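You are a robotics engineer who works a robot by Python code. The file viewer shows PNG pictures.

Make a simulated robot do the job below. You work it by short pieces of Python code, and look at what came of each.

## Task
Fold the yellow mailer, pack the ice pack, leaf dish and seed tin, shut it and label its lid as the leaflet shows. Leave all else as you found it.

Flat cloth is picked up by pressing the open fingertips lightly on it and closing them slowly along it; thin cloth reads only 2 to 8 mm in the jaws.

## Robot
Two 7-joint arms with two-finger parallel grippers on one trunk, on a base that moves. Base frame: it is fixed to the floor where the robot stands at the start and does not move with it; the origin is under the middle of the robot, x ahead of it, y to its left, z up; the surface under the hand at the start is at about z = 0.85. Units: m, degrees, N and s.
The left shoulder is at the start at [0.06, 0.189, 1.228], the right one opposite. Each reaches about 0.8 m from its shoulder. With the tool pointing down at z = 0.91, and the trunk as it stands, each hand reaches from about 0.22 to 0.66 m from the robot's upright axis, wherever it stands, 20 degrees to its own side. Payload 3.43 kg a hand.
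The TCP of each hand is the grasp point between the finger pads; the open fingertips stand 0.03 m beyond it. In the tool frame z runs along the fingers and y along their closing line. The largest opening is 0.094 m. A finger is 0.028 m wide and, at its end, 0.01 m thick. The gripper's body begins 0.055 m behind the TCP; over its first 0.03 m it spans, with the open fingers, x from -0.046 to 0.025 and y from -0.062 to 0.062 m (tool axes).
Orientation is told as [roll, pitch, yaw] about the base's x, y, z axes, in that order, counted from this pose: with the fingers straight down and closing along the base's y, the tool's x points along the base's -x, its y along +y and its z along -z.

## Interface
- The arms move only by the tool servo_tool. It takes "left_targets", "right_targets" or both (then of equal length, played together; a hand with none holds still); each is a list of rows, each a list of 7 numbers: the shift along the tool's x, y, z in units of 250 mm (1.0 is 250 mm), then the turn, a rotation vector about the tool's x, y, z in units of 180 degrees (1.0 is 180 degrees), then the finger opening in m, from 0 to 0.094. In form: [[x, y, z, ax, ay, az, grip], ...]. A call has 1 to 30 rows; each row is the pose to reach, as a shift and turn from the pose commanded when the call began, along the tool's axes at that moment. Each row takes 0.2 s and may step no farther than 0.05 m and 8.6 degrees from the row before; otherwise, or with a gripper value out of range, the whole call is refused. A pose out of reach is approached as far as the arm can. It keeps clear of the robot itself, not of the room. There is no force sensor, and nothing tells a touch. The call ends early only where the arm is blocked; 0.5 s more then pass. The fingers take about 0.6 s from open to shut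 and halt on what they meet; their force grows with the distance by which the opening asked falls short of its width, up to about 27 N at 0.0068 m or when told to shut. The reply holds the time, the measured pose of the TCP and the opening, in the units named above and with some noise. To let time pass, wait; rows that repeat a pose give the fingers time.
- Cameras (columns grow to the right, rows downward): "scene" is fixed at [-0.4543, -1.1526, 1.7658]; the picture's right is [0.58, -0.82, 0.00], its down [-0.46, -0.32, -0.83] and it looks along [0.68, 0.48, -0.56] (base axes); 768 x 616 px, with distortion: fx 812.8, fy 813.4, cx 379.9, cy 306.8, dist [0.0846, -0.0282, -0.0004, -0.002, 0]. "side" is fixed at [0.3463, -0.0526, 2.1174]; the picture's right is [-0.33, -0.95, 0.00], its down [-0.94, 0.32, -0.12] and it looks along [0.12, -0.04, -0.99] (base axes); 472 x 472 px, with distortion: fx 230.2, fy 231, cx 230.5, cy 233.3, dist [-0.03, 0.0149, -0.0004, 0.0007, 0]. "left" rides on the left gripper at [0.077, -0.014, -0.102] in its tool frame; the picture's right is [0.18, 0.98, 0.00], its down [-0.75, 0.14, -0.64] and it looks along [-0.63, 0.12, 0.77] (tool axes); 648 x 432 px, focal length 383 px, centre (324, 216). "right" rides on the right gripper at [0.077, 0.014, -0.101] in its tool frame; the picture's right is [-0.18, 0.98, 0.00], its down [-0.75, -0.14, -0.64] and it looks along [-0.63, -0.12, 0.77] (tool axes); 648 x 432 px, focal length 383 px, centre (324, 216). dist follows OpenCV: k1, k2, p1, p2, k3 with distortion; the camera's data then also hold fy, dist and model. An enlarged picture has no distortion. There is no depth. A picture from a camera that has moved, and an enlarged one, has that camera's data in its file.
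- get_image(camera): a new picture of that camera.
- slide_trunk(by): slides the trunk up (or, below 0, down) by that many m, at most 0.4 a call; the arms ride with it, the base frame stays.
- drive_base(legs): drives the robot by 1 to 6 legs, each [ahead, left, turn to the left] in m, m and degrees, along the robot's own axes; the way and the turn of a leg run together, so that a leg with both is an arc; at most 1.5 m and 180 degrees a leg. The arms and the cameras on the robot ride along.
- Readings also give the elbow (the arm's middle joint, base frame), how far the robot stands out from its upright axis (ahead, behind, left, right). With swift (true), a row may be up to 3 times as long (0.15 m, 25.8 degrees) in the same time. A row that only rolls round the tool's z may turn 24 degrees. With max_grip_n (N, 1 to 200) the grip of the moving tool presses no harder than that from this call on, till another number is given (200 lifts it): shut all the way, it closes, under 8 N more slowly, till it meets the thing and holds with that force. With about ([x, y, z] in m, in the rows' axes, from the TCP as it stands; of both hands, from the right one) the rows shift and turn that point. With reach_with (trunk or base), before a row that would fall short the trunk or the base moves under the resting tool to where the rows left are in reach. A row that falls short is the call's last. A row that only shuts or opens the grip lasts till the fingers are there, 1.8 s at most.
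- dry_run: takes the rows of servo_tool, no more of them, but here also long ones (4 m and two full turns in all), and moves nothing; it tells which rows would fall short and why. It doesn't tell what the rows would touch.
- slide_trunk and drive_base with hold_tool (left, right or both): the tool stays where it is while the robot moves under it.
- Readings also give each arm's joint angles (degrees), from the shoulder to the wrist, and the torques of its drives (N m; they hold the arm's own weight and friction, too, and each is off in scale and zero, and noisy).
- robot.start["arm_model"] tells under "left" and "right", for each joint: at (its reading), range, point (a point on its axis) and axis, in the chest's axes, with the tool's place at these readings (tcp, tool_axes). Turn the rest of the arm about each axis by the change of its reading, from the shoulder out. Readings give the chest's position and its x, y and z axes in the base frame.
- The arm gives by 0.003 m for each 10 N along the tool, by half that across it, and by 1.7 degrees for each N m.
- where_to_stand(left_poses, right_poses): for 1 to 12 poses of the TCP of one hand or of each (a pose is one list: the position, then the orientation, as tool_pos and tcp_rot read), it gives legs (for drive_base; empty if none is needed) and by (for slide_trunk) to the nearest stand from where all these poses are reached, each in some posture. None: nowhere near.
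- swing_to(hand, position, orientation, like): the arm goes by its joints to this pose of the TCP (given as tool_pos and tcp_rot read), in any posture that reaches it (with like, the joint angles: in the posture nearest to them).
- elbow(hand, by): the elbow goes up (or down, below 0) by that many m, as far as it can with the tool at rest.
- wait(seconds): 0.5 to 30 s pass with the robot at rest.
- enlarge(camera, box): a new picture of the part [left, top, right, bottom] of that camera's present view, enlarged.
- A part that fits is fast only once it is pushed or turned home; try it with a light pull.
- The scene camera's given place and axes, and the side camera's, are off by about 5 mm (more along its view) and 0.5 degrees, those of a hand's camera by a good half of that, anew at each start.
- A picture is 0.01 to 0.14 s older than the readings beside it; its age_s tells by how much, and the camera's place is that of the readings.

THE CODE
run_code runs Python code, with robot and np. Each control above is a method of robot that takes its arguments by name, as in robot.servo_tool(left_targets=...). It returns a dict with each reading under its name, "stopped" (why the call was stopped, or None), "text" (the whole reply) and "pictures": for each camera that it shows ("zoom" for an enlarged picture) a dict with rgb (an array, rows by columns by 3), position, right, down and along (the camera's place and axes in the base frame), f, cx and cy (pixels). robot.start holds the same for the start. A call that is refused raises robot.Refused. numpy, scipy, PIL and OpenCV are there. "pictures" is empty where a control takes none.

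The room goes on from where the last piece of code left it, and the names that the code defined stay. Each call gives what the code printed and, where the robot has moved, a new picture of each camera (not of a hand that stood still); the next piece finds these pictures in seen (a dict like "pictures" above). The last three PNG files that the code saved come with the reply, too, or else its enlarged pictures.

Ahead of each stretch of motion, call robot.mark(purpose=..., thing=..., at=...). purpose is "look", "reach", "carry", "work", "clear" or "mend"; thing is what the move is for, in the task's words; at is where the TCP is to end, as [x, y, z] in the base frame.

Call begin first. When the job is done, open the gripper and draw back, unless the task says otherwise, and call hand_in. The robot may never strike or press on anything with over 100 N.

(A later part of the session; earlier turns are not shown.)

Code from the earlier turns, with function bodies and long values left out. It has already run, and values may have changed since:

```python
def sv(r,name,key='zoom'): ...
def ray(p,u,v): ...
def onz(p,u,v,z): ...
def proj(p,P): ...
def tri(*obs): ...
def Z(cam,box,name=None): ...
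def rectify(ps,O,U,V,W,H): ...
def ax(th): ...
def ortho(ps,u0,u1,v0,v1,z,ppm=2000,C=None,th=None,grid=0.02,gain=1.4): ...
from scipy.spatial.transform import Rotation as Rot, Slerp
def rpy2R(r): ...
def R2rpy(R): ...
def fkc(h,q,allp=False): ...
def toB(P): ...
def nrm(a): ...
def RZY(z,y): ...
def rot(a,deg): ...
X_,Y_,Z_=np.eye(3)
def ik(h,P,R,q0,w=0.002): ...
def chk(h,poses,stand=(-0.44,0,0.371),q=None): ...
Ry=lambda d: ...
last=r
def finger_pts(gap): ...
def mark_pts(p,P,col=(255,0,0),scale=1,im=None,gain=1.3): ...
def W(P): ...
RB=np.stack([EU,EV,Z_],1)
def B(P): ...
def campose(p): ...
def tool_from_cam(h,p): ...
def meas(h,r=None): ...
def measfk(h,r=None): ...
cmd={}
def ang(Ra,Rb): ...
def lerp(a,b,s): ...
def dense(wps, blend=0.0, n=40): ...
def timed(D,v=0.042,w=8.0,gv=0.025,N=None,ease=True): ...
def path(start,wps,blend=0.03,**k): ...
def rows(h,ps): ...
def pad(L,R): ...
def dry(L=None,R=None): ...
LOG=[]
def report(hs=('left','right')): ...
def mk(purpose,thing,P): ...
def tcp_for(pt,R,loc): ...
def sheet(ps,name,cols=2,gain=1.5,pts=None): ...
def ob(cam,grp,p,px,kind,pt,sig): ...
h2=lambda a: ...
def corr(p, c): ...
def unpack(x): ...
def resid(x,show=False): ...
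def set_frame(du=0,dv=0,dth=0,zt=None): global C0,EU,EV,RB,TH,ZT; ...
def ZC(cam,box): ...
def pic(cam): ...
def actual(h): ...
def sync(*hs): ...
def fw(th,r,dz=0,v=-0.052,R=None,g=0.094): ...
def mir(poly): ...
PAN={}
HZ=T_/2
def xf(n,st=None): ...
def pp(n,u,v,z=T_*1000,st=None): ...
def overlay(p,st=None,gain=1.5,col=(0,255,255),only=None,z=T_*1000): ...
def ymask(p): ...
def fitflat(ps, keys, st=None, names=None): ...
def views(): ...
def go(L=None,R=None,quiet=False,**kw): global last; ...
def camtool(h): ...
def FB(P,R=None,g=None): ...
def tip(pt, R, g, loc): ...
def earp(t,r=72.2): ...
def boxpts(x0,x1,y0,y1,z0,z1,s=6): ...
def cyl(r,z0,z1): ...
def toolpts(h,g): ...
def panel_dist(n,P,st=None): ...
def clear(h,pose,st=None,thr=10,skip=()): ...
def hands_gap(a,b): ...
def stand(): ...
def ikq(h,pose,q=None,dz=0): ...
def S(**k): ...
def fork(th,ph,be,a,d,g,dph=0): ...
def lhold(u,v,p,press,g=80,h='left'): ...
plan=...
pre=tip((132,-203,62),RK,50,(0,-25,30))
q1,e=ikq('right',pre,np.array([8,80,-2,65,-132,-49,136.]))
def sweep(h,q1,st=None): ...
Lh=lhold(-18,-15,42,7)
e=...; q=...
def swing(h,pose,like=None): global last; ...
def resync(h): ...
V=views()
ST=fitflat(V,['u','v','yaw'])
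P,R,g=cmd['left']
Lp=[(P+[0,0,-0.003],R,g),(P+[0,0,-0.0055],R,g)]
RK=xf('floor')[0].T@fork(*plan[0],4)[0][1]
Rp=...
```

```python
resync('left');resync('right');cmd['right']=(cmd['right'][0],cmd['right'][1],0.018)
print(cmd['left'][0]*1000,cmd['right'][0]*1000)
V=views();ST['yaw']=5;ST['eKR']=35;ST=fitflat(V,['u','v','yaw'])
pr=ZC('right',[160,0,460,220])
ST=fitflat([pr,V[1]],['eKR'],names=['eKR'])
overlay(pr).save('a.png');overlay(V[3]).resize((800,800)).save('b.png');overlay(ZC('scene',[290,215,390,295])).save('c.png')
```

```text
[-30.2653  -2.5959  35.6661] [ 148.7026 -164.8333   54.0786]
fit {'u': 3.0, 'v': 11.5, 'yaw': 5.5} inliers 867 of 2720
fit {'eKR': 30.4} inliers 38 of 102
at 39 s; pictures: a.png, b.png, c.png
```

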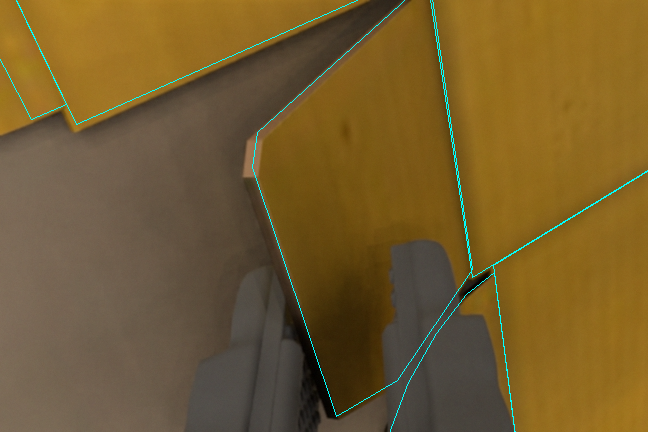

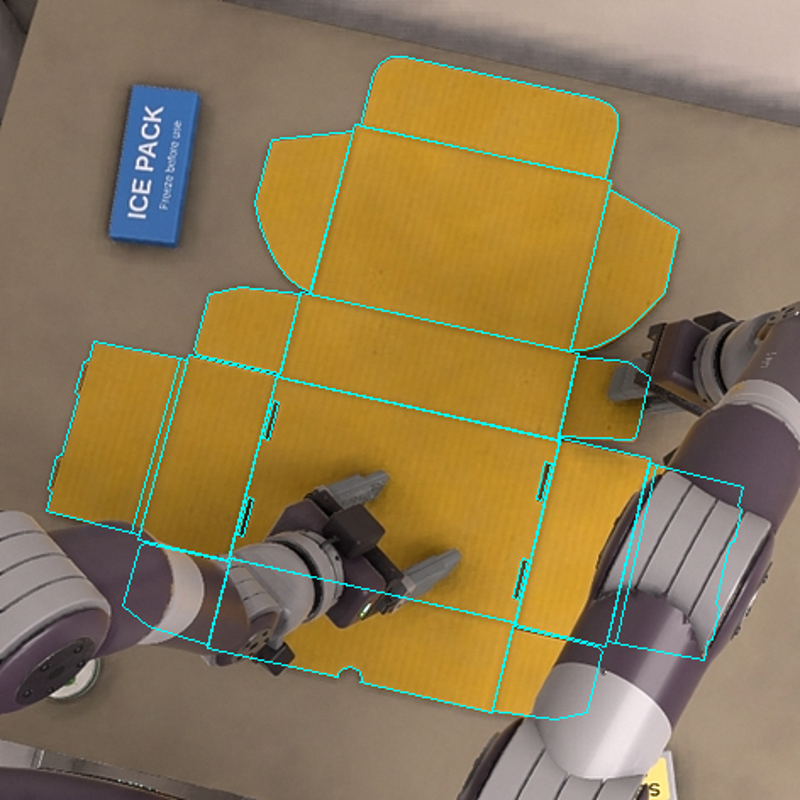

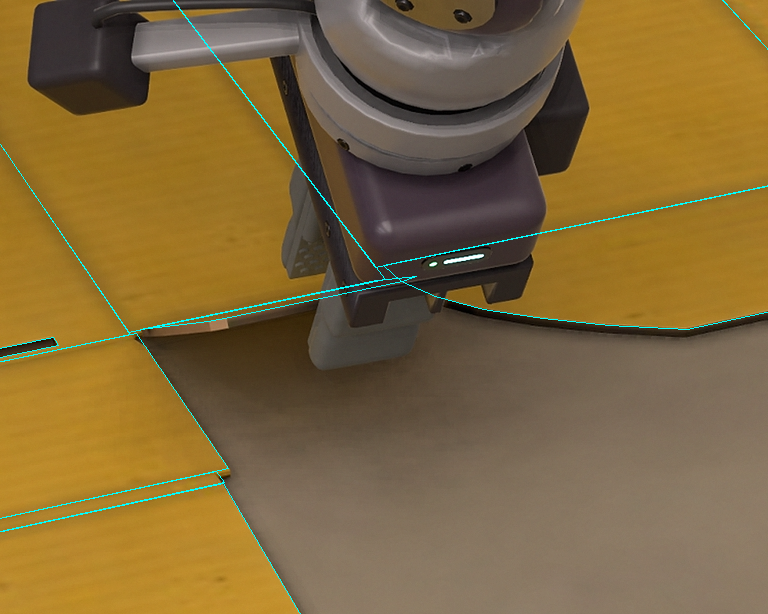

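```python
P,R,g=cmd['left'];Pn=P.copy();Pn[2]=0.0306
mk('reach','yellow mailer (hold floor)',Pn)
go([((P+Pn)/2,R,g),(Pn,R,g)],None)
# where the ear's edge lies on the lower pad
P,R,g=cmd['right'];E=lambda ph: pp('eKR',80.3+52,-199,0,S(eKR=ph))
lc=R.T@(E(31)-P);print('edge in tool',lc*1000)
RKb=fork(0,56,0,52,26,4)[0][1];Rp=[]
for i,ph in enumerate((36,43,50,55)):
    Ri=lerp((P,R,0),(P,RKb,0),(i+1)/4)[1];l=np.array([lc[0]*(3-i)/4,-0.009,lc[2]+0.0006*(i+1)])
    Rp.append((E(ph)-Ri@l,Ri,0.018))
Rp+=path(Rp[-1],[fork(0,56,0,52,40,8)[0],fork(0,56,0,52,26,3.3)[0]],blend=0.005,v=0.012,gv=0.006)
for p in Rp: print(np.round(p[0]*1000),round(p[2]*1000))
mk('reach','yellow mailer (take back right ear between the fingers)',Rp[-1][0])
go(None,Rp);print(camtool('right')[0]*1000)
ST['eKR']=56;V=views();ST=fitflat(V,['u','v','yaw'])
overlay(ZC('right',[160,20,460,220])).save('a.png');overlay(ZC('scene',[290,215,390,295])).save('b.png')
```

```text
t 39.9 chest [-435.1   -1.6  387.5]
left cmd [-30.3  -2.6  30.6] err [ 0.9 -1.4  3.3] rot [-0.1 -0.2 -0. ] gap 0.0799 q [-28.8, 20.4, 88.6, 64.8, -0.5, -36.1, 0.1] tq [-0.77, -6.1, -3.48, -0.16, -0.29, 1.06, -0.18]
edge in tool [-4.0304 -6.9685 12.4864]
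[ 149. -160.   61.] 18
[ 150. -154.   69.] 18
[ 150. -148.   76.] 18
[ 151. -143.   81.] 18
[ 151. -141.   76.] 16
[ 150. -139.   67.] 12
[ 150. -135.   58.] 8
[ 150. -130.   51.] 5
[ 149. -128.   48.] 3
t 42.6 chest [-435.3   -1.5  387.2]
right cmd [ 149.3 -128.4   47.7] err [-0.9  0.   0.4] rot [ 0.2  0.  -0.1] gap 0.007 q [5.9, 89.8, -10.6, 55.3, -140.4, -59.7, 144.0] tq [0.48, -19.35, -11.02, -4.9, 0.47, -0.13, 0.08]
[ 148.4539 -127.545    47.6859]
fit {'u': 2.8, 'v': 11.6, 'yaw': 5.6} inliers 898 of 2720
at 43 s; pictures: scene, right, side, a.png, b.png
```

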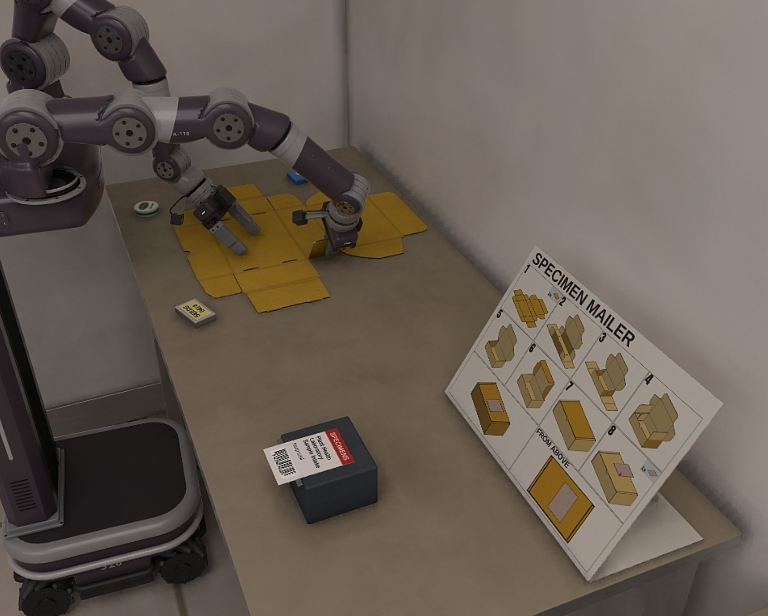

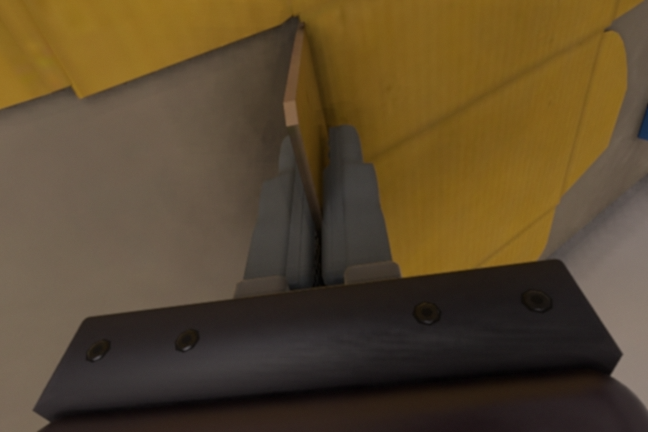

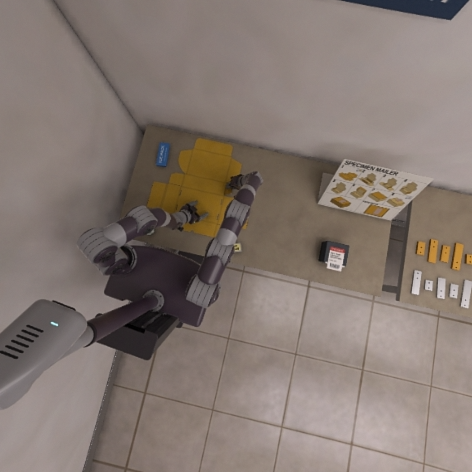

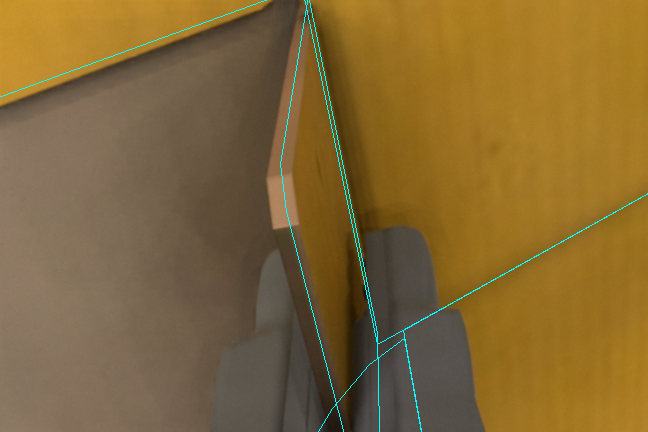

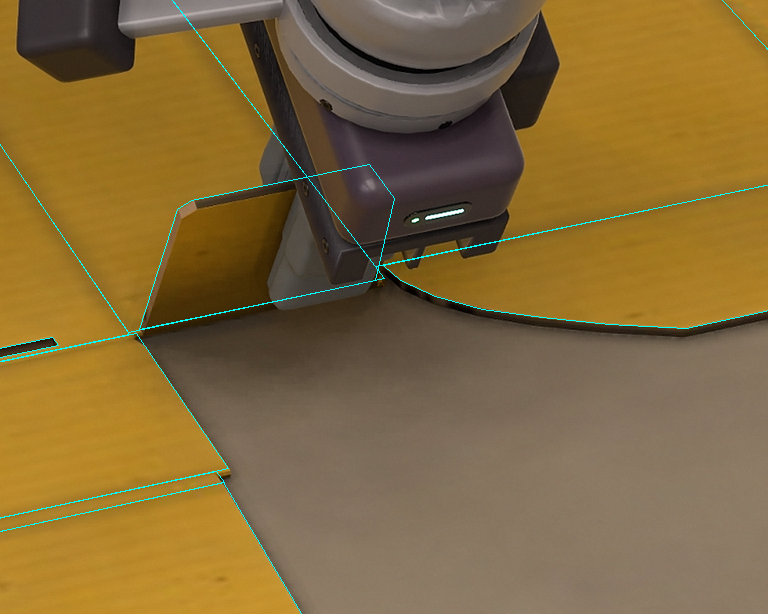

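```python
p=ZC('right',[255,110,405,300]);P,R=camtool('right')
pts=[W(P+R@np.array([x,y,z])/1000) for x in (14,) for y in (-1.65,1.65,-3.5,3.5) for z in (30,)]+[W(P+R@np.array([14,y,z])/1000) for y in (-11.65,11.65,13.5) for z in (26,)]
im=mark_pts(p,np.array(pts),scale=2,gain=2.2);im.save('a.png')
```

```text
at 43 s; pictures: a.png
```

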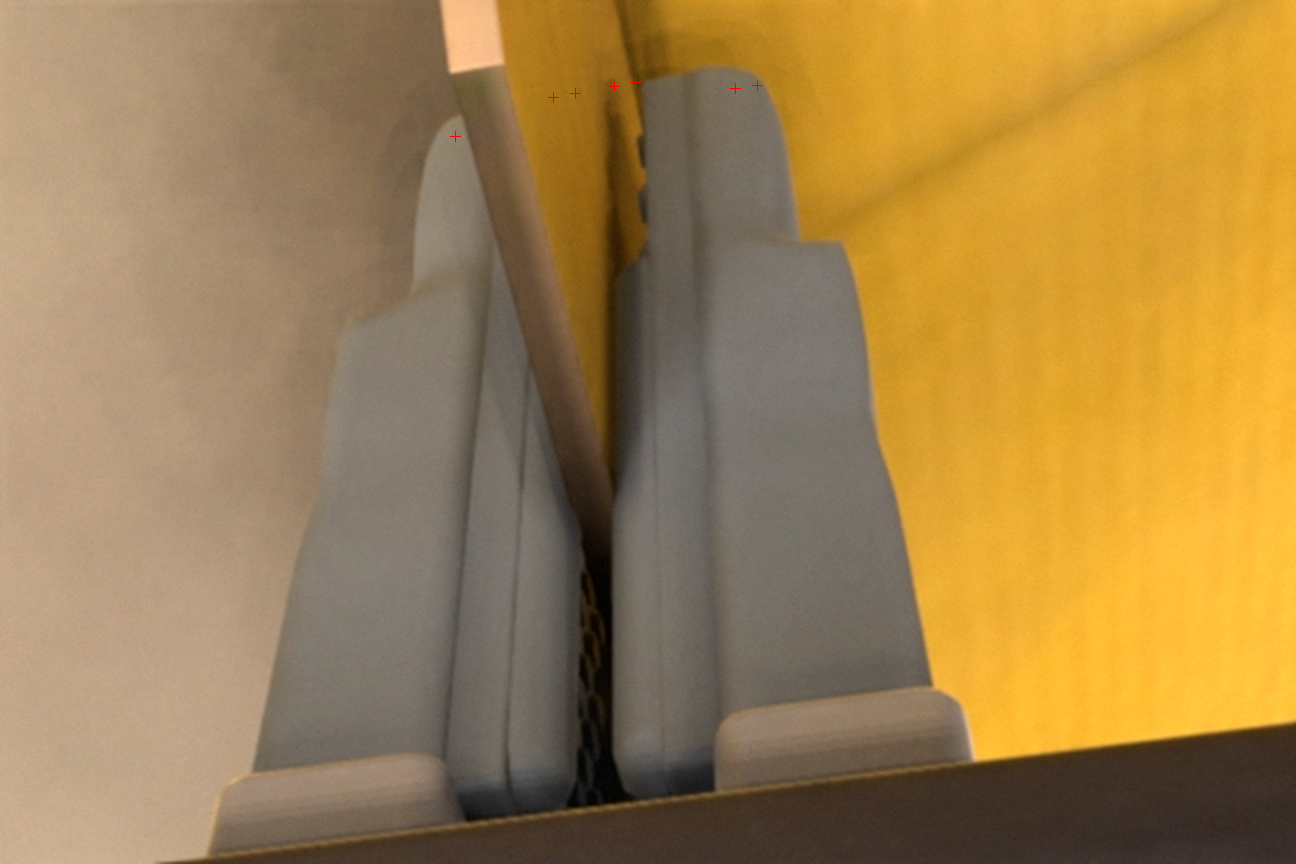

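```python
def fk2(th,ph,be,g,dph=0): return fork(th,ph,be,52-22*np.sin(np.radians(be)),48-22*np.cos(np.radians(be)),g,dph)
def curve(fn,keys,n=12):
    from scipy.interpolate import PchipInterpolator as PI
    K=np.array(keys,float);s=np.arange(len(K));f=PI(s,K);return [fn(*f(x)) for x in np.linspace(0,len(K)-1,n*(len(K)-1)+1)]
D=curve(fk2,[(0,56,0,3.3),(15,50,0,3.3),(30,41,0,3.3),(40,34,2,3.3)])
Rp=timed([cmd['right']]+[d[0] for d in D[1:]],v=0.02,w=6)
print([clear('right',d[0],d[1],skip=[('f+','eKR'),('f-','eKR')]) for d in D[::9]])
if dry(None,Rp):
    mk('work','fold back wall up by its ear',Rp[-1][0])
    go(None,Rp)
    ST['K']=40;ST['eKR']=34
    V=[ZC('scene',[170,110,430,320]),ZC('side',[140,125,265,250])]
    ST=fitflat(V,['u','v','yaw'],names=['F','eFL','eFR','oR','iR','sR','oL','iL','sL']);ST=fitflat(V,['K','lid'],names=['K','eKL','lid','tuck','dL','dR'])
    overlay(V[0]).save('a.png')
```

```text
[[], [], [], [], []]
dry 9 rows: every row is in reach
t 44.8 chest [-435.1   -2.   387.3]
right cmd [ 118.9 -146.3   58.8] err [ 2.1 -0.9 -0.7] rot [-0.2  0.4 -1.2] gap 0.0073 q [16.7, 83.4, 1.2, 71.6, -101.0, -65.1, 72.0] tq [1.08, -19.12, -10.36, -3.31, -0.11, -1.78, -0.2]
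fit {'u': 2.2, 'v': 10.8, 'yaw': 5.3} inliers 310 of 788
fit {'K': 37.6, 'lid': -1.9} inliers 217 of 470
at 45 s; pictures: scene, right, side, a.png
```

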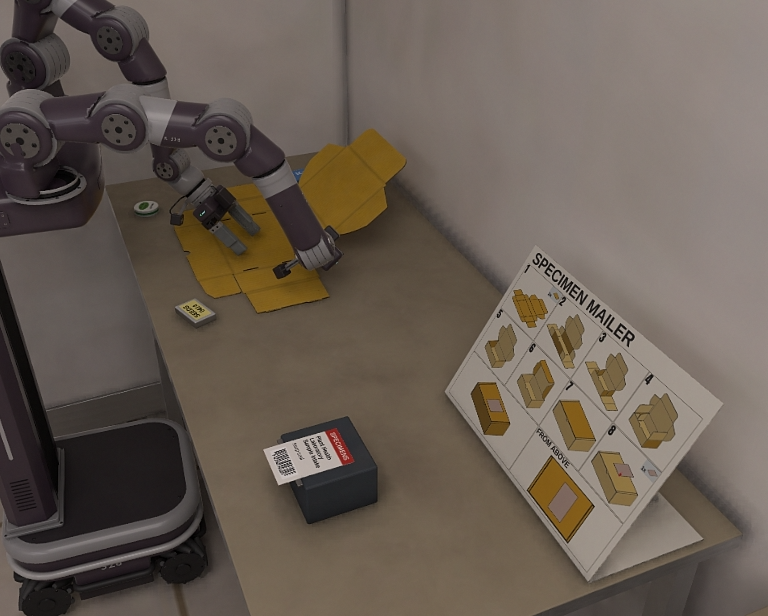

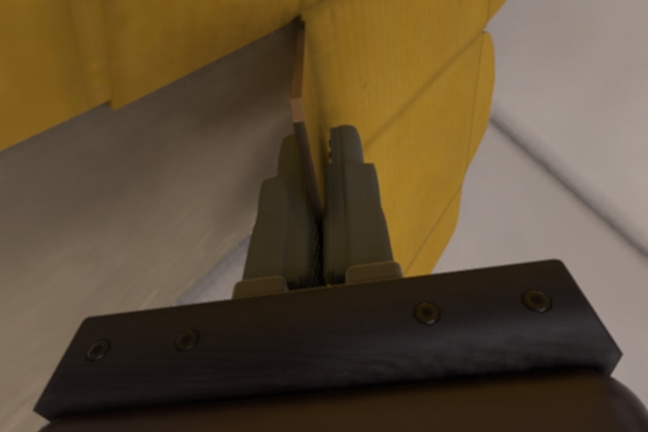

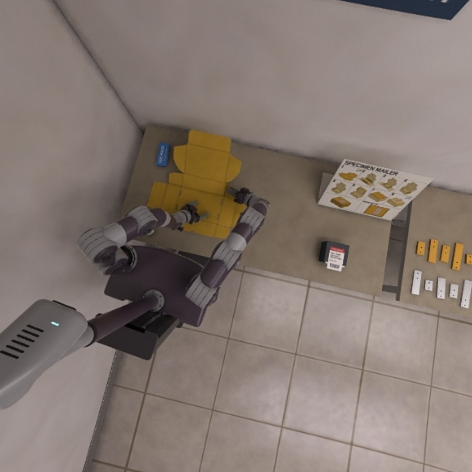

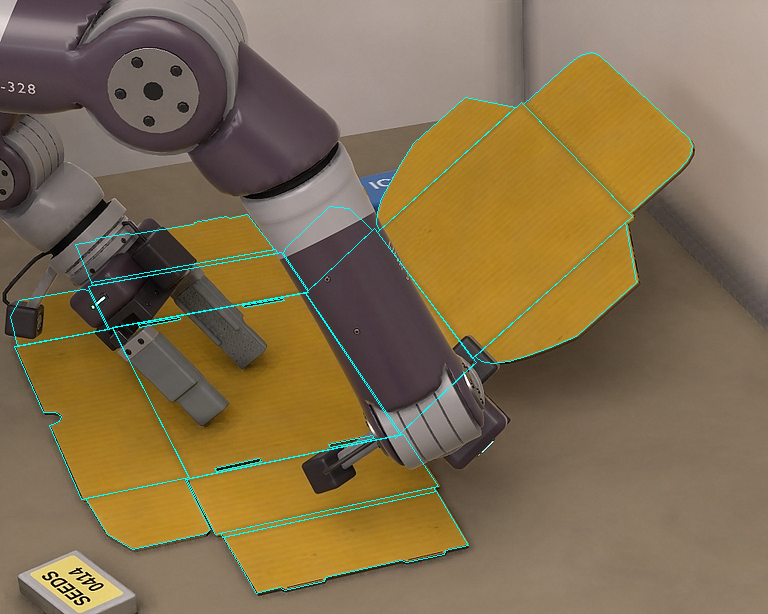

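```python
keys=[(40,34,2,6.6),(46,27,8,6.6),(54,19,19,6.6),(65,12,30,6.6),(77,6,38,6.6),(88,1,42,6.6)]
D=curve(fk2,keys)
print([clear('right',d[0],d[1],thr=25,skip=[('f+','eKR'),('f-','eKR'),('f+','K'),('f-','K')]) for d in D[::12]])
Rp=timed([(cmd['right'][0],cmd['right'][1],0.0066)]+[d[0] for d in D[1:]],v=0.02,w=5.5)
if dry(None,Rp):
    mk('work','fold back wall up by its ear',Rp[-1][0])
    go(None,Rp)
    ST['K']=88;ST['eKR']=1;ST['lid']=0
    V=[ZC('scene',[150,70,440,320]),ZC('side',[140,125,265,250])]
    ST=fitflat(V,['u','v','yaw'],names=['F','eFL','eFR','oR','iR','sR','oL','iL','sL']);ST=fitflat(V,['K','lid'],names=['K','eKL','lid','tuck','dL','dR'])
    overlay(V[0]).save('a.png');overlay(ZC('right',[120,0,520,266])).save('b.png')
```

```text
[[], ['cam/iR 25'], ['cam/iR 23'], [], ['body/dR 25'], ['body/dR 18']]
dry 13 rows: every row is in reach
t 47.8 chest [-434.5   -2.9  385.6]
right cmd [  99.4 -156.9   58.6] err [ 0.9 -3.9  1.1] rot [ 0.1 -0.3 -0.9] gap 0.0109 q [14.2, 82.3, -1.1, 63.7, -129.6, -65.9, 38.9] tq [-3.92, -19.66, -9.18, -1.56, 0.51, -2.71, -0.3]
fit {'u': 3.6, 'v': 13.8, 'yaw': 6.1} inliers 260 of 788
fit {'K': 80.6, 'lid': -1.2} inliers 196 of 470
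at 48 s; pictures: scene, right, side, a.png, b.png
```

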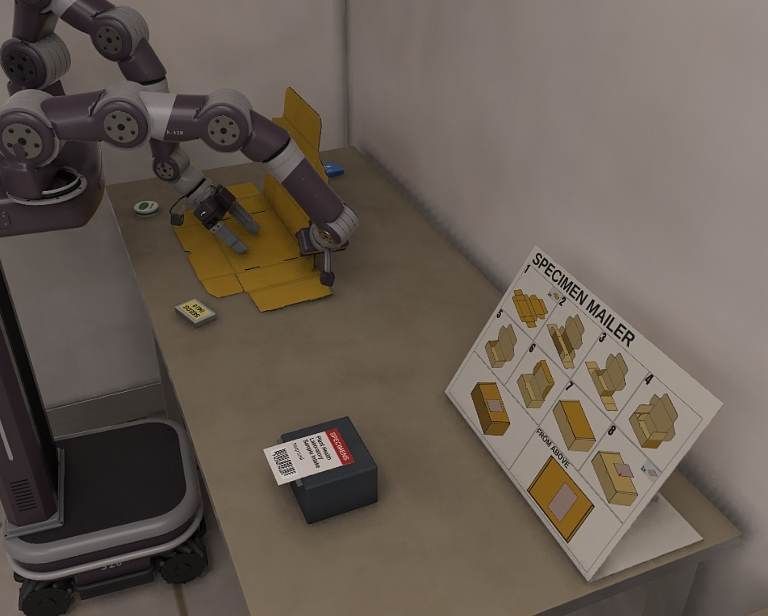

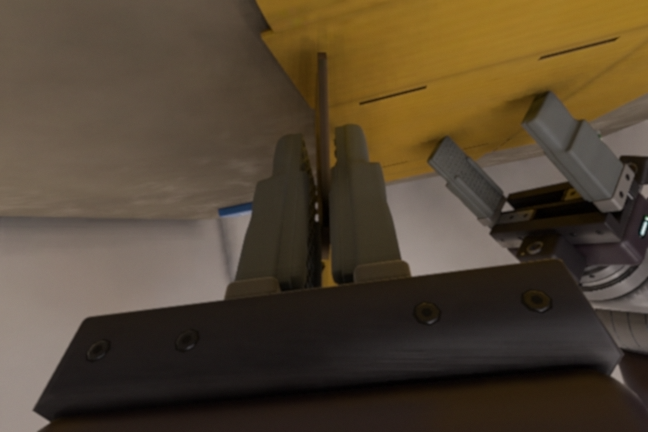

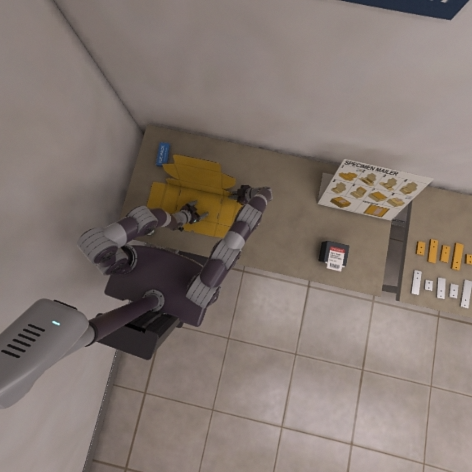

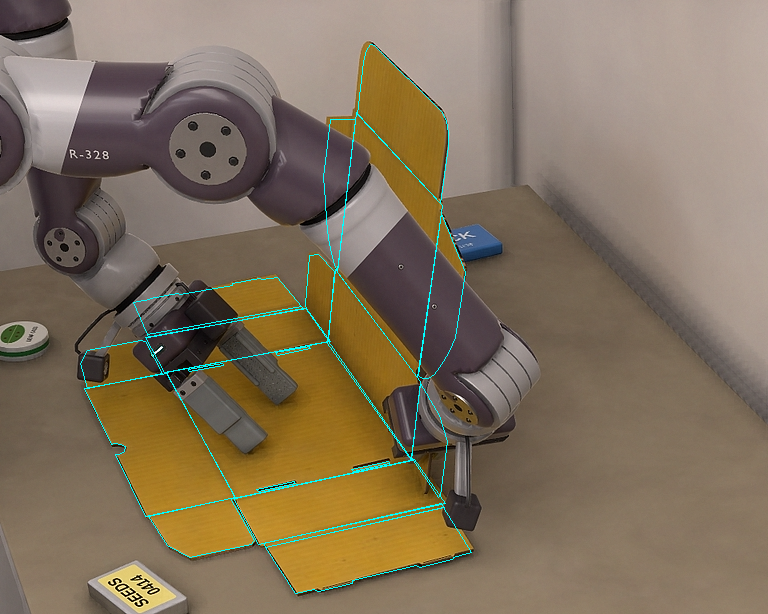

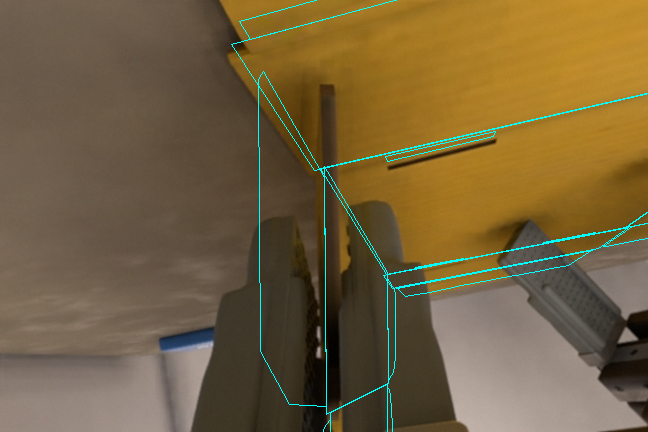

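```python
ST.update(z=0.,roll=0.,pitch=0.)
def xf(n,st=None):
    st=ST if st is None else st
    if n=='floor': return rot(Z_,st['yaw'])@rot(X_,st['roll'])@rot(Y_,st['pitch']),np.array([st['u'],st['v'],st['z']])/1000
    par,hp,ha,_=PAN[n];R,t=xf(par,st);p=np.array([hp[0]/1000,hp[1]/1000,HZ]);Ri=rot([ha[0],ha[1],0],st[n])
    return R@Ri,R@(p-Ri@p)+t
pr=ZC('right',[200,0,648,298])
V=[ZC('scene',[170,170,350,314]),ZC('side',[140,150,260,250]),ZC('scene',[230,235,340,323]),pr]
s2=fitflat(V,['u','v','yaw','z','roll','pitch'],names=['F','eFL','eFR','oR','iR','sR','oL','iL','sL'])
s2=fitflat([ZC('scene',[200,70,400,230]),V[1]],['K','lid'],st=s2,names=['K','eKL','lid','tuck','dL','dR'])
s2['eKR']=10
print('back right corner',pp('floor',80,-123,0,s2)*1000,'back left',pp('floor',80,123,0,s2)*1000,'front right',pp('floor',-80,-123,0,s2)*1000)
P,R=camtool('right');Rn,t=xf('eKR',s2);print('tip in ear',Rn.T@(P+R[:,2]*0.03-t)*1000-[80.3,-122,0],Rn.T@R)
overlay(pr,s2).save('a.png');overlay(V[2],s2).save('b.png')
```

```text
fit {'u': 4.0, 'v': 13.3, 'yaw': 6.4, 'z': 1.6, 'roll': 0.0, 'pitch': -1.2} inliers 576 of 1576
fit {'K': 81.1, 'lid': -2.7} inliers 290 of 470
back right corner [  97.112 -100.044    3.216] back left [ 69.8113 144.4364   3.2163] front right [ -61.8667 -117.7969   -0.04  ]
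tip in ear [ 33.1791 -40.1175   3.9154] [[-0.7445 -0.1037 -0.6595]
 [-0.6488 -0.1201  0.7514]
 [-0.1571  0.9873  0.0221]]
at 48 s; pictures: a.png, b.png
```

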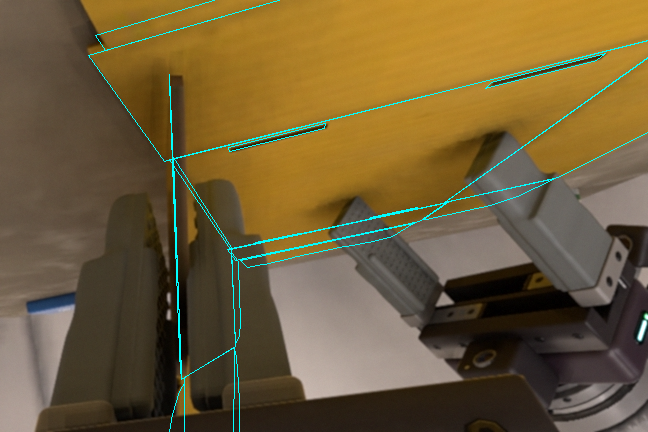

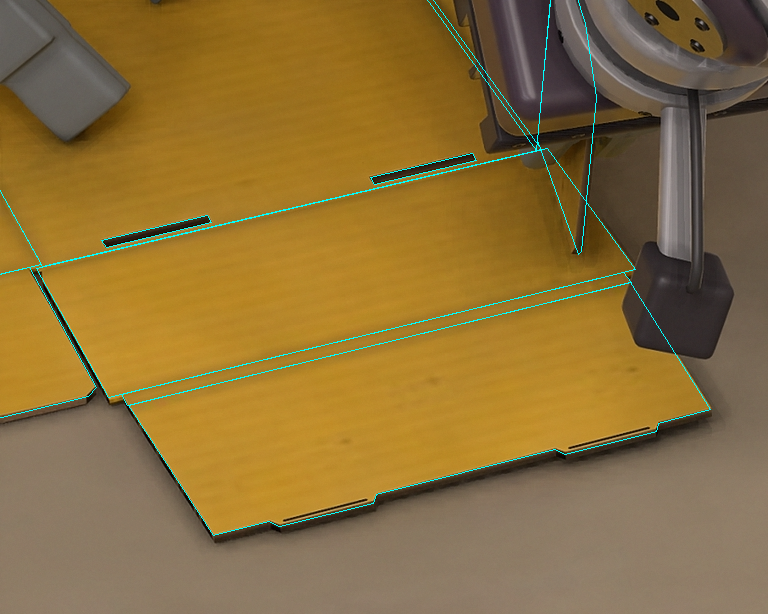

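```python
ST.update(u=4.0,v=13.0,yaw=6.3,lid=-1)
def fk3(th,ph,g=0): return fork(th,ph,42,33.5,40,g)
D=curve(fk3,[(87,1),(97,-1),(110,-2),(126,-2)])
print([clear('right',d[0],d[1],thr=15,skip=[('f+','eKR'),('f-','eKR')]) for d in D[::12]],clear('left',cmd['left'],S(K=126),thr=25))
print((D[0][0][0]-cmd['right'][0])*1000)
Rp=[D[0][0],D[0][0]]+timed([d[0] for d in D],v=0.02,w=6)
if dry(None,Rp):
    mk('work','over-fold back wall',Rp[-1][0])
    go(None,Rp)
    ST['K']=124;ST['eKR']=0
    V=[ZC('scene',[150,110,400,320]),ZC('side',[140,135,265,260])]
    s2=fitflat(V,['u','v','yaw'],names=['F','eFL','eFR','oR','iR','sR','oL','iL','sL']);s2=fitflat(V,['K','lid'],st=s2,names=['K','eKL','lid','tuck','dL','dR'])
    overlay(V[0],s2).save('a.png')
```

```text
[[], [], [], ['f+/oR 13']] ['body/lid 13', 'f+/table -1', 'f+/floor 0', 'f-/table -1', 'f-/floor 0', 'f-/F 17']
[ 6.3521 -4.2276 -3.7936]
dry 10 rows: every row is in reach
t 50.1 chest [-437.1   -2.5  387. ]
right cmd [  74.5 -164.6   45.9] err [ 1.2 -1.8  1.1] rot [-0.5  0.  -0.3] gap 0.0067 q [19.2, 71.0, 14.7, 79.6, -98.1, -56.5, -27.6] tq [-2.35, -17.07, -7.83, -0.8, -0.34, -2.3, -0.08]
fit {'u': 2.0, 'v': 11.4, 'yaw': 5.5} inliers 332 of 788
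fit {'K': 138.4, 'lid': -17.9} inliers 65 of 470
at 50 s; pictures: scene, right, side, a.png
```

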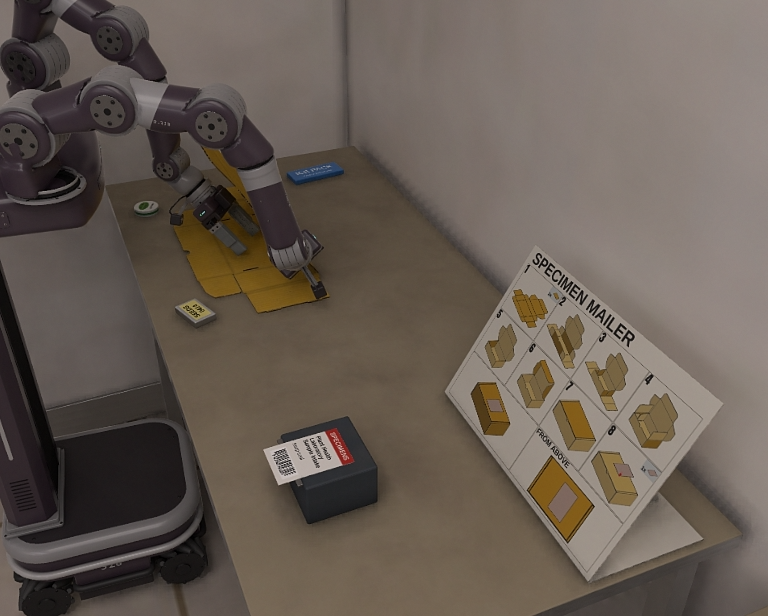

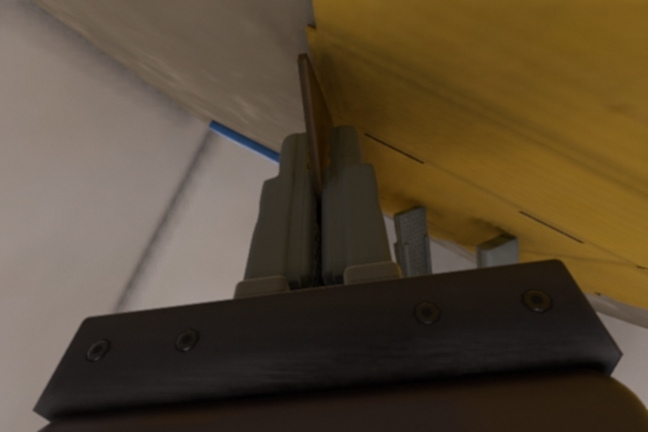

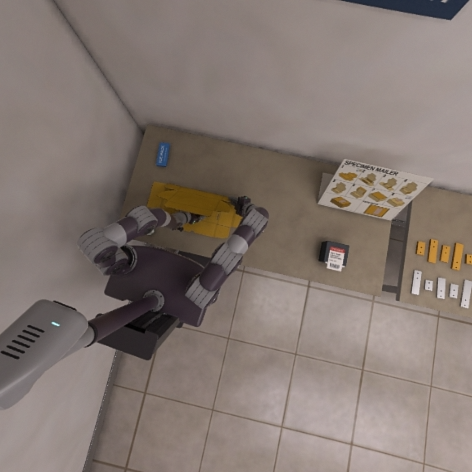

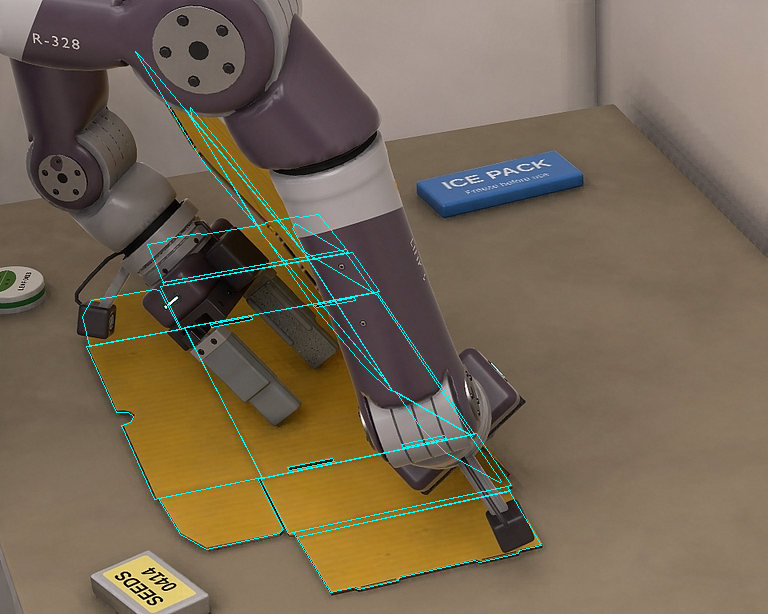

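```python
ST.update(u=2.0,v=11.4,yaw=5.5,lid=0.5)
V=[ZC('scene',[150,100,330,244]),ZC('side',[150,160,250,260])]
s2=fitflat(V,['K'],names=['lid','tuck','dL','dR']);overlay(V[0],s2).save('b.png')
D=curve(fk3,[(125,-2),(110,-2),(97,0),(89,10),(88,26)])
Rp=timed([cmd['right']]+[d[0] for d in D[1:]],v=0.025,w=7.5)+[fk3(88,27,24)[0]]
mk('work','bring back wall upright',Rp[-1][0])
go(None,Rp)
ST['K']=88;ST['eKR']=27;ST['lid']=0
V=[ZC('scene',[150,60,440,320]),ZC('side',[140,125,265,250])]
ST=fitflat(V,['u','v','yaw'],names=['F','eFL','eFR','oR','iR','sR','oL','iL','sL']);ST=fitflat(V,['K','lid'],names=['K','eKL','lid','tuck','dL','dR'])
overlay(V[0]).save('a.png')
```

```text
fit {'K': 124.5} inliers 83 of 368
t 52.6 chest [-436.4   -1.   387.1]
right cmd [  72.7 -160.1   55.8] err [-0.4  0.2  0.6] rot [-0.   0.1 -0.1] gap 0.0237 q [15.8, 66.5, 11.8, 86.4, -100.0, -47.8, 23.3] tq [0.36, -15.36, -8.53, -1.67, -0.19, -0.73, 0.05]
fit {'u': 2.0, 'v': 11.3, 'yaw': 5.4} inliers 303 of 788
fit {'K': 83.5, 'lid': 13.2} inliers 21 of 470
at 53 s; pictures: scene, right, side, b.png, a.png
```

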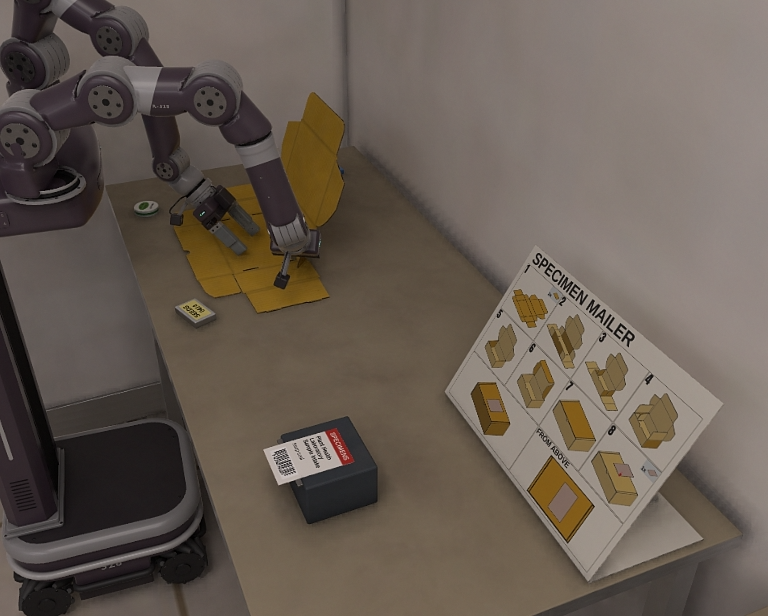

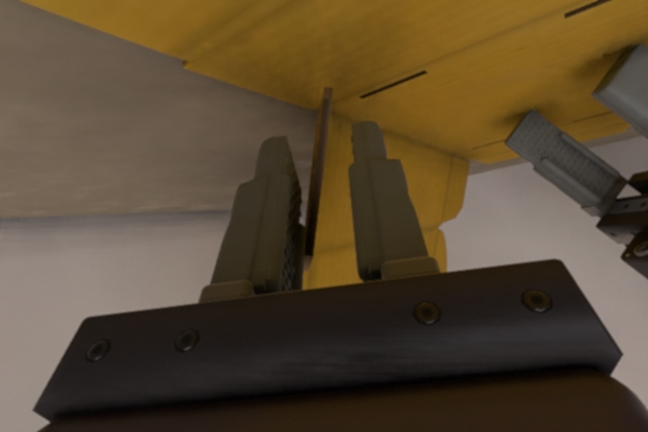

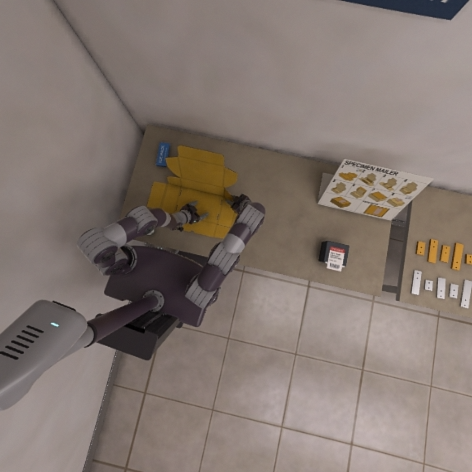

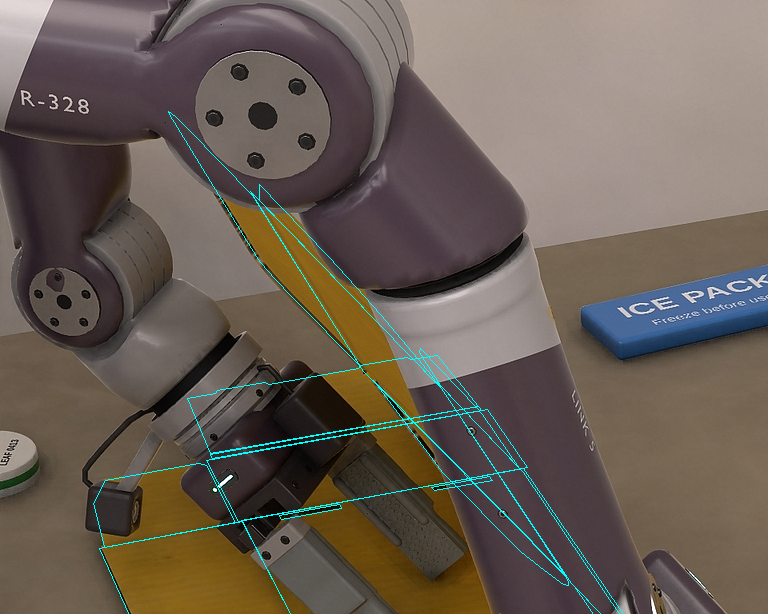

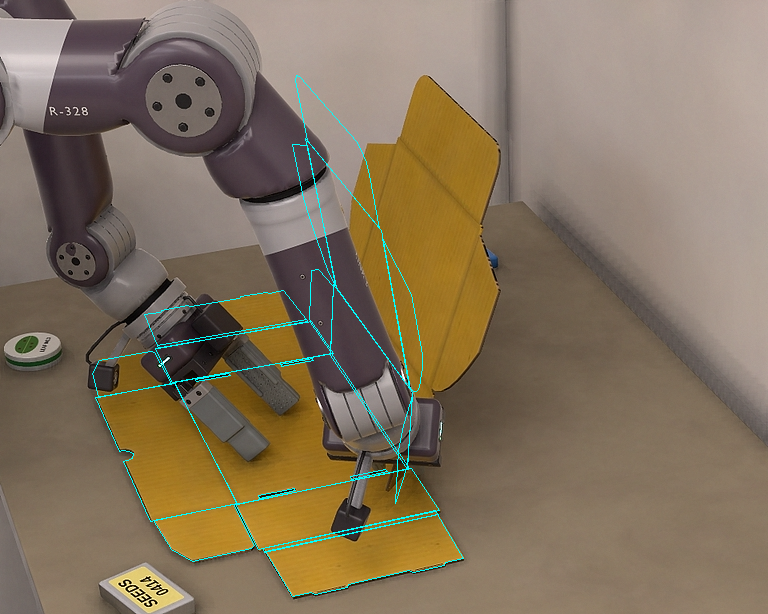

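```python
ST['K']=68;ST['lid']=-1
ST=fitflat(V,['K','lid'],names=['K','eKL','lid','tuck','dL','dR'])
pr=pic('right');overlay(V[0]).save('a.png');overlay(pr,S(eKR=30),only=['eKR','K','floor']).save('b.png')
```

```text
fit {'K': 69.8, 'lid': -0.1} inliers 290 of 470
at 53 s; pictures: a.png, b.png
```

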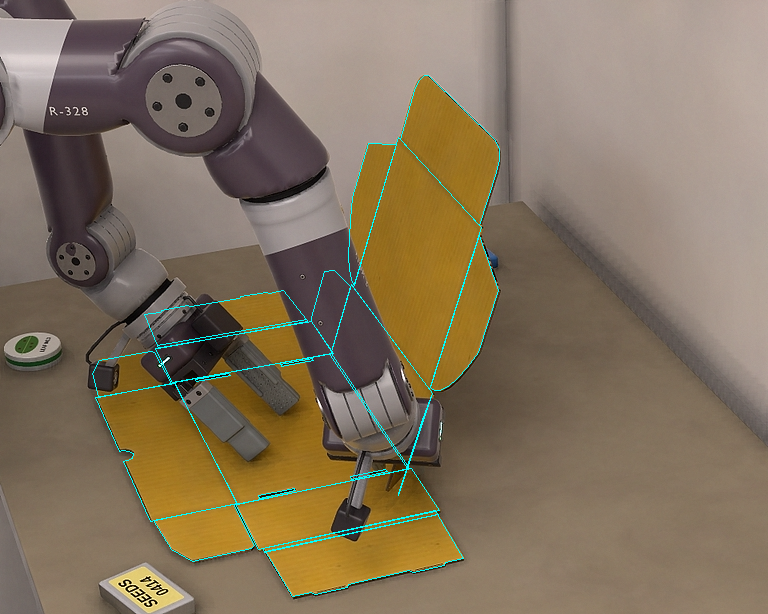

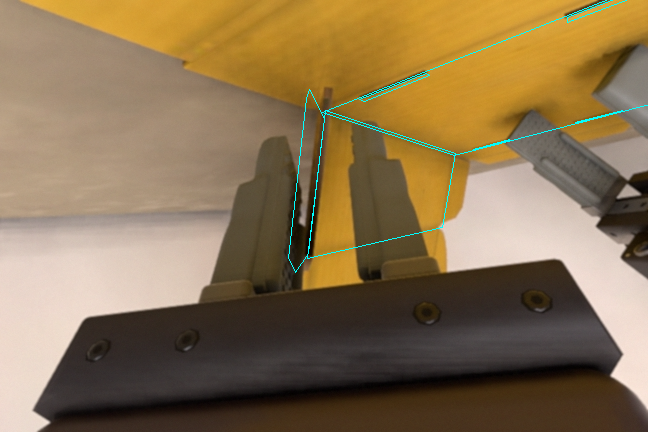

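```python
ST['eKR']=30
def fk3(th,ph,g=0): return fork(th,ph,42,37,33,g)
Rp=path('right',[fk3(71,28,16)[0]],w=7)+[fk3(71,28,0)[0]]
mk('reach','yellow mailer (back right ear)',Rp[-1][0])
go(None,Rp,quiet=True);print(last['right_finger_gap'])
keys=[(71,28),(84,12),(96,-2),(108,-12),(120,-20),(138,-27),(156,-30)]
D=curve(fk3,keys);q=None
for d in D[::12]: q,e=ikq('right',d[0],q);print(np.round(q),round(e,1),clear('right',d[0],d[1],thr=15,skip=[('f+','eKR'),('f-','eKR')]))
Rp=timed([d[0] for d in D[:49]],v=0.02,w=6)
Lp=path('left',[lhold(-14,-8,40,-18),lhold(-30,110,22,-45),lhold(-15,230,2,-70),lhold(0,290,0,-70)],blend=0.03)
print(len(Rp),len(Lp),[clear('left',p,S(K=71+49*min(1,(i+1)/len(Rp))),thr=15) for i,p in enumerate(Lp)])
if dry(Lp,Rp):
    mk('work','over-fold back wall',Rp[-1][0])
    go(Lp,Rp)
    ST['K']=119;ST['eKR']=-20
    V=[ZC('scene',[150,110,400,320]),ZC('side',[140,135,265,260])]
    s2=fitflat(V,['u','v','yaw'],names=['F','eFL','eFR','oR','iR','sR','oL','iL','sL']);s2=fitflat(V,['K'],st=s2,names=['K','eKL','lid','tuck','dL','dR'])
    overlay(V[0],s2).save('a.png');overlay(pic('right'),s2,only=['eKR','K','floor']).save('b.png')
```

```text
0.0089
[  12.   72.    3.   78. -123.  -51.   61.] 0.0 []
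[  14.   77.    2.   72. -124.  -59.   42.] 0.0 []
[  14.   79.    1.   67. -127.  -63.   27.] 0.0 []
[  14.   77.    3.   70. -126.  -60.   10.] 0.0 []
[  14.   72.    7.   75. -121.  -55.   -9.] 0.0 []
[  15.   63.   17.   82. -104.  -47.  -44.] 0.0 []
[ 17.  59.  30.  83. -83. -51. -80.] 0.0 []
13 10 [[], [], [], [], [], [], [], ['body/dL 0'], [], []]
dry 13 rows: left hand would fall short: row 8, 9, 10, 11, 12, 13 (row 8: the arm can't take that pose from this posture; short by 0.037 m and 7.0 degrees; another posture of the arm reaches the last pose; with reach_with the robot looks for a place from which the rows are in reach)
at 55 s; pictures: scene, right, left, side
```

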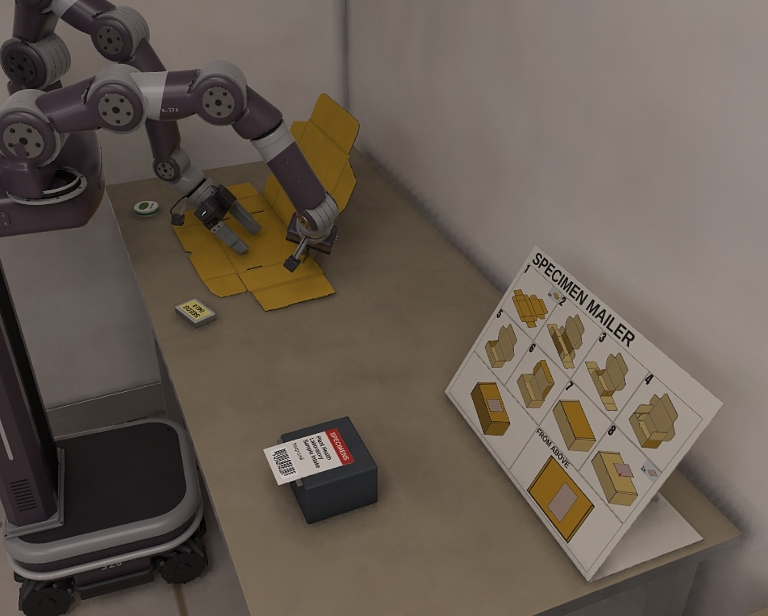

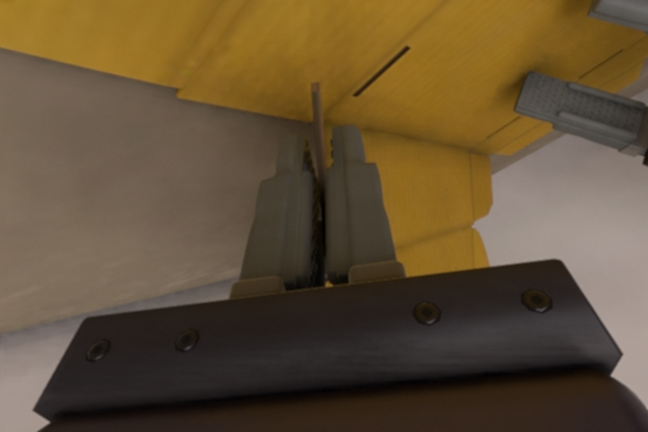

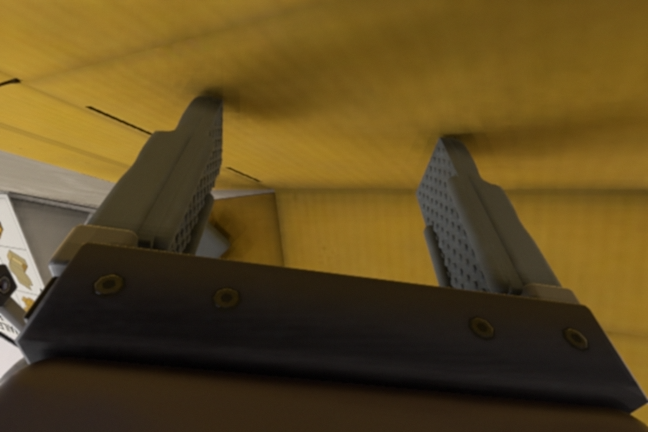

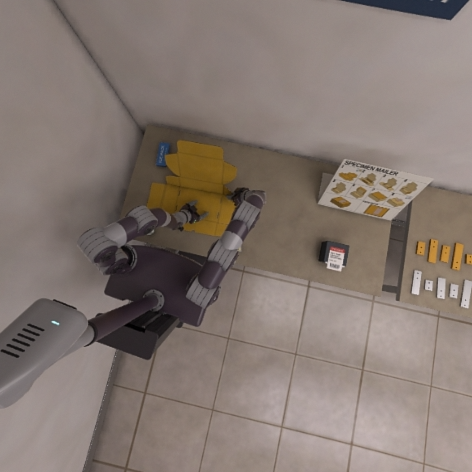

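```python
report()
pr=ZC('right',[150,0,648,332])
V=[ZC('scene',[170,170,350,314]),ZC('side',[140,135,265,260]),ZC('scene',[230,235,340,323]),pr]
s2=fitflat(V,['u','v','yaw'],st=S(yaw=7.5,v=15,K=62),names=['F','eFL','eFR','oR','iR','sR','oL','iL','sL'])
s2=fitflat(V,['u','v','yaw','z','roll','pitch'],st=s2,names=['F','eFL','eFR','oR','iR','sR','oL','iL','sL'])
v0=ZC('scene',[220,80,400,240])
s2=fitflat([v0,V[1]],['K','lid'],st=s2,names=['K','eKL','lid','tuck','dL','dR'])
s2['eKR']=36
P,R=camtool('right');Rn,t=xf('eKR',s2);print('tip in ear',Rn.T@(P+R[:,2]*0.03-t)*1000-[80.3,-122,0],Rn.T@R)
overlay(pr,s2).save('a.png');overlay(V[0],s2).save('b.png');sheet([ZC('right',[255,70,405,300])],'c.png',1,2.3)
```

```text
left cmd [-30.3  -2.6  30.6] err [3.2 0.6 4.5] rot [-0.1 -1.1  0.8] gap 0.0804 q [-29.1, 20.2, 88.8, 64.8, 1.5, -36.8, -0.9] tq [-3.66, -3.49, -1.31, 0.95, -1.24, 1.92, -0.26]
right cmd [  92.  -151.8   63.7] err [ 1.7 -0.5 -2.5] rot [-0.1  0.8 -1.1] gap 0.0089 q [12.3, 72.5, 2.6, 78.0, -122.3, -51.2, 61.7] tq [-2.29, -20.06, -10.57, -3.18, 0.24, -1.96, -0.48]
fit {'u': 5.5, 'v': 15.1, 'yaw': 7.7} inliers 420 of 1576
fit {'u': 5.9, 'v': 15.4, 'yaw': 7.8, 'z': 0.4, 'roll': -0.1, 'pitch': -1.2} inliers 566 of 1576
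fit {'K': 64.1, 'lid': -2.3} inliers 240 of 470
tip in ear [ 26.0816 -45.384    2.2177] [[-0.7844 -0.0629 -0.6171]
 [-0.6121 -0.0826  0.7865]
 [-0.1005  0.9946  0.0262]]
at 55 s; pictures: a.png, b.png, c.png
```

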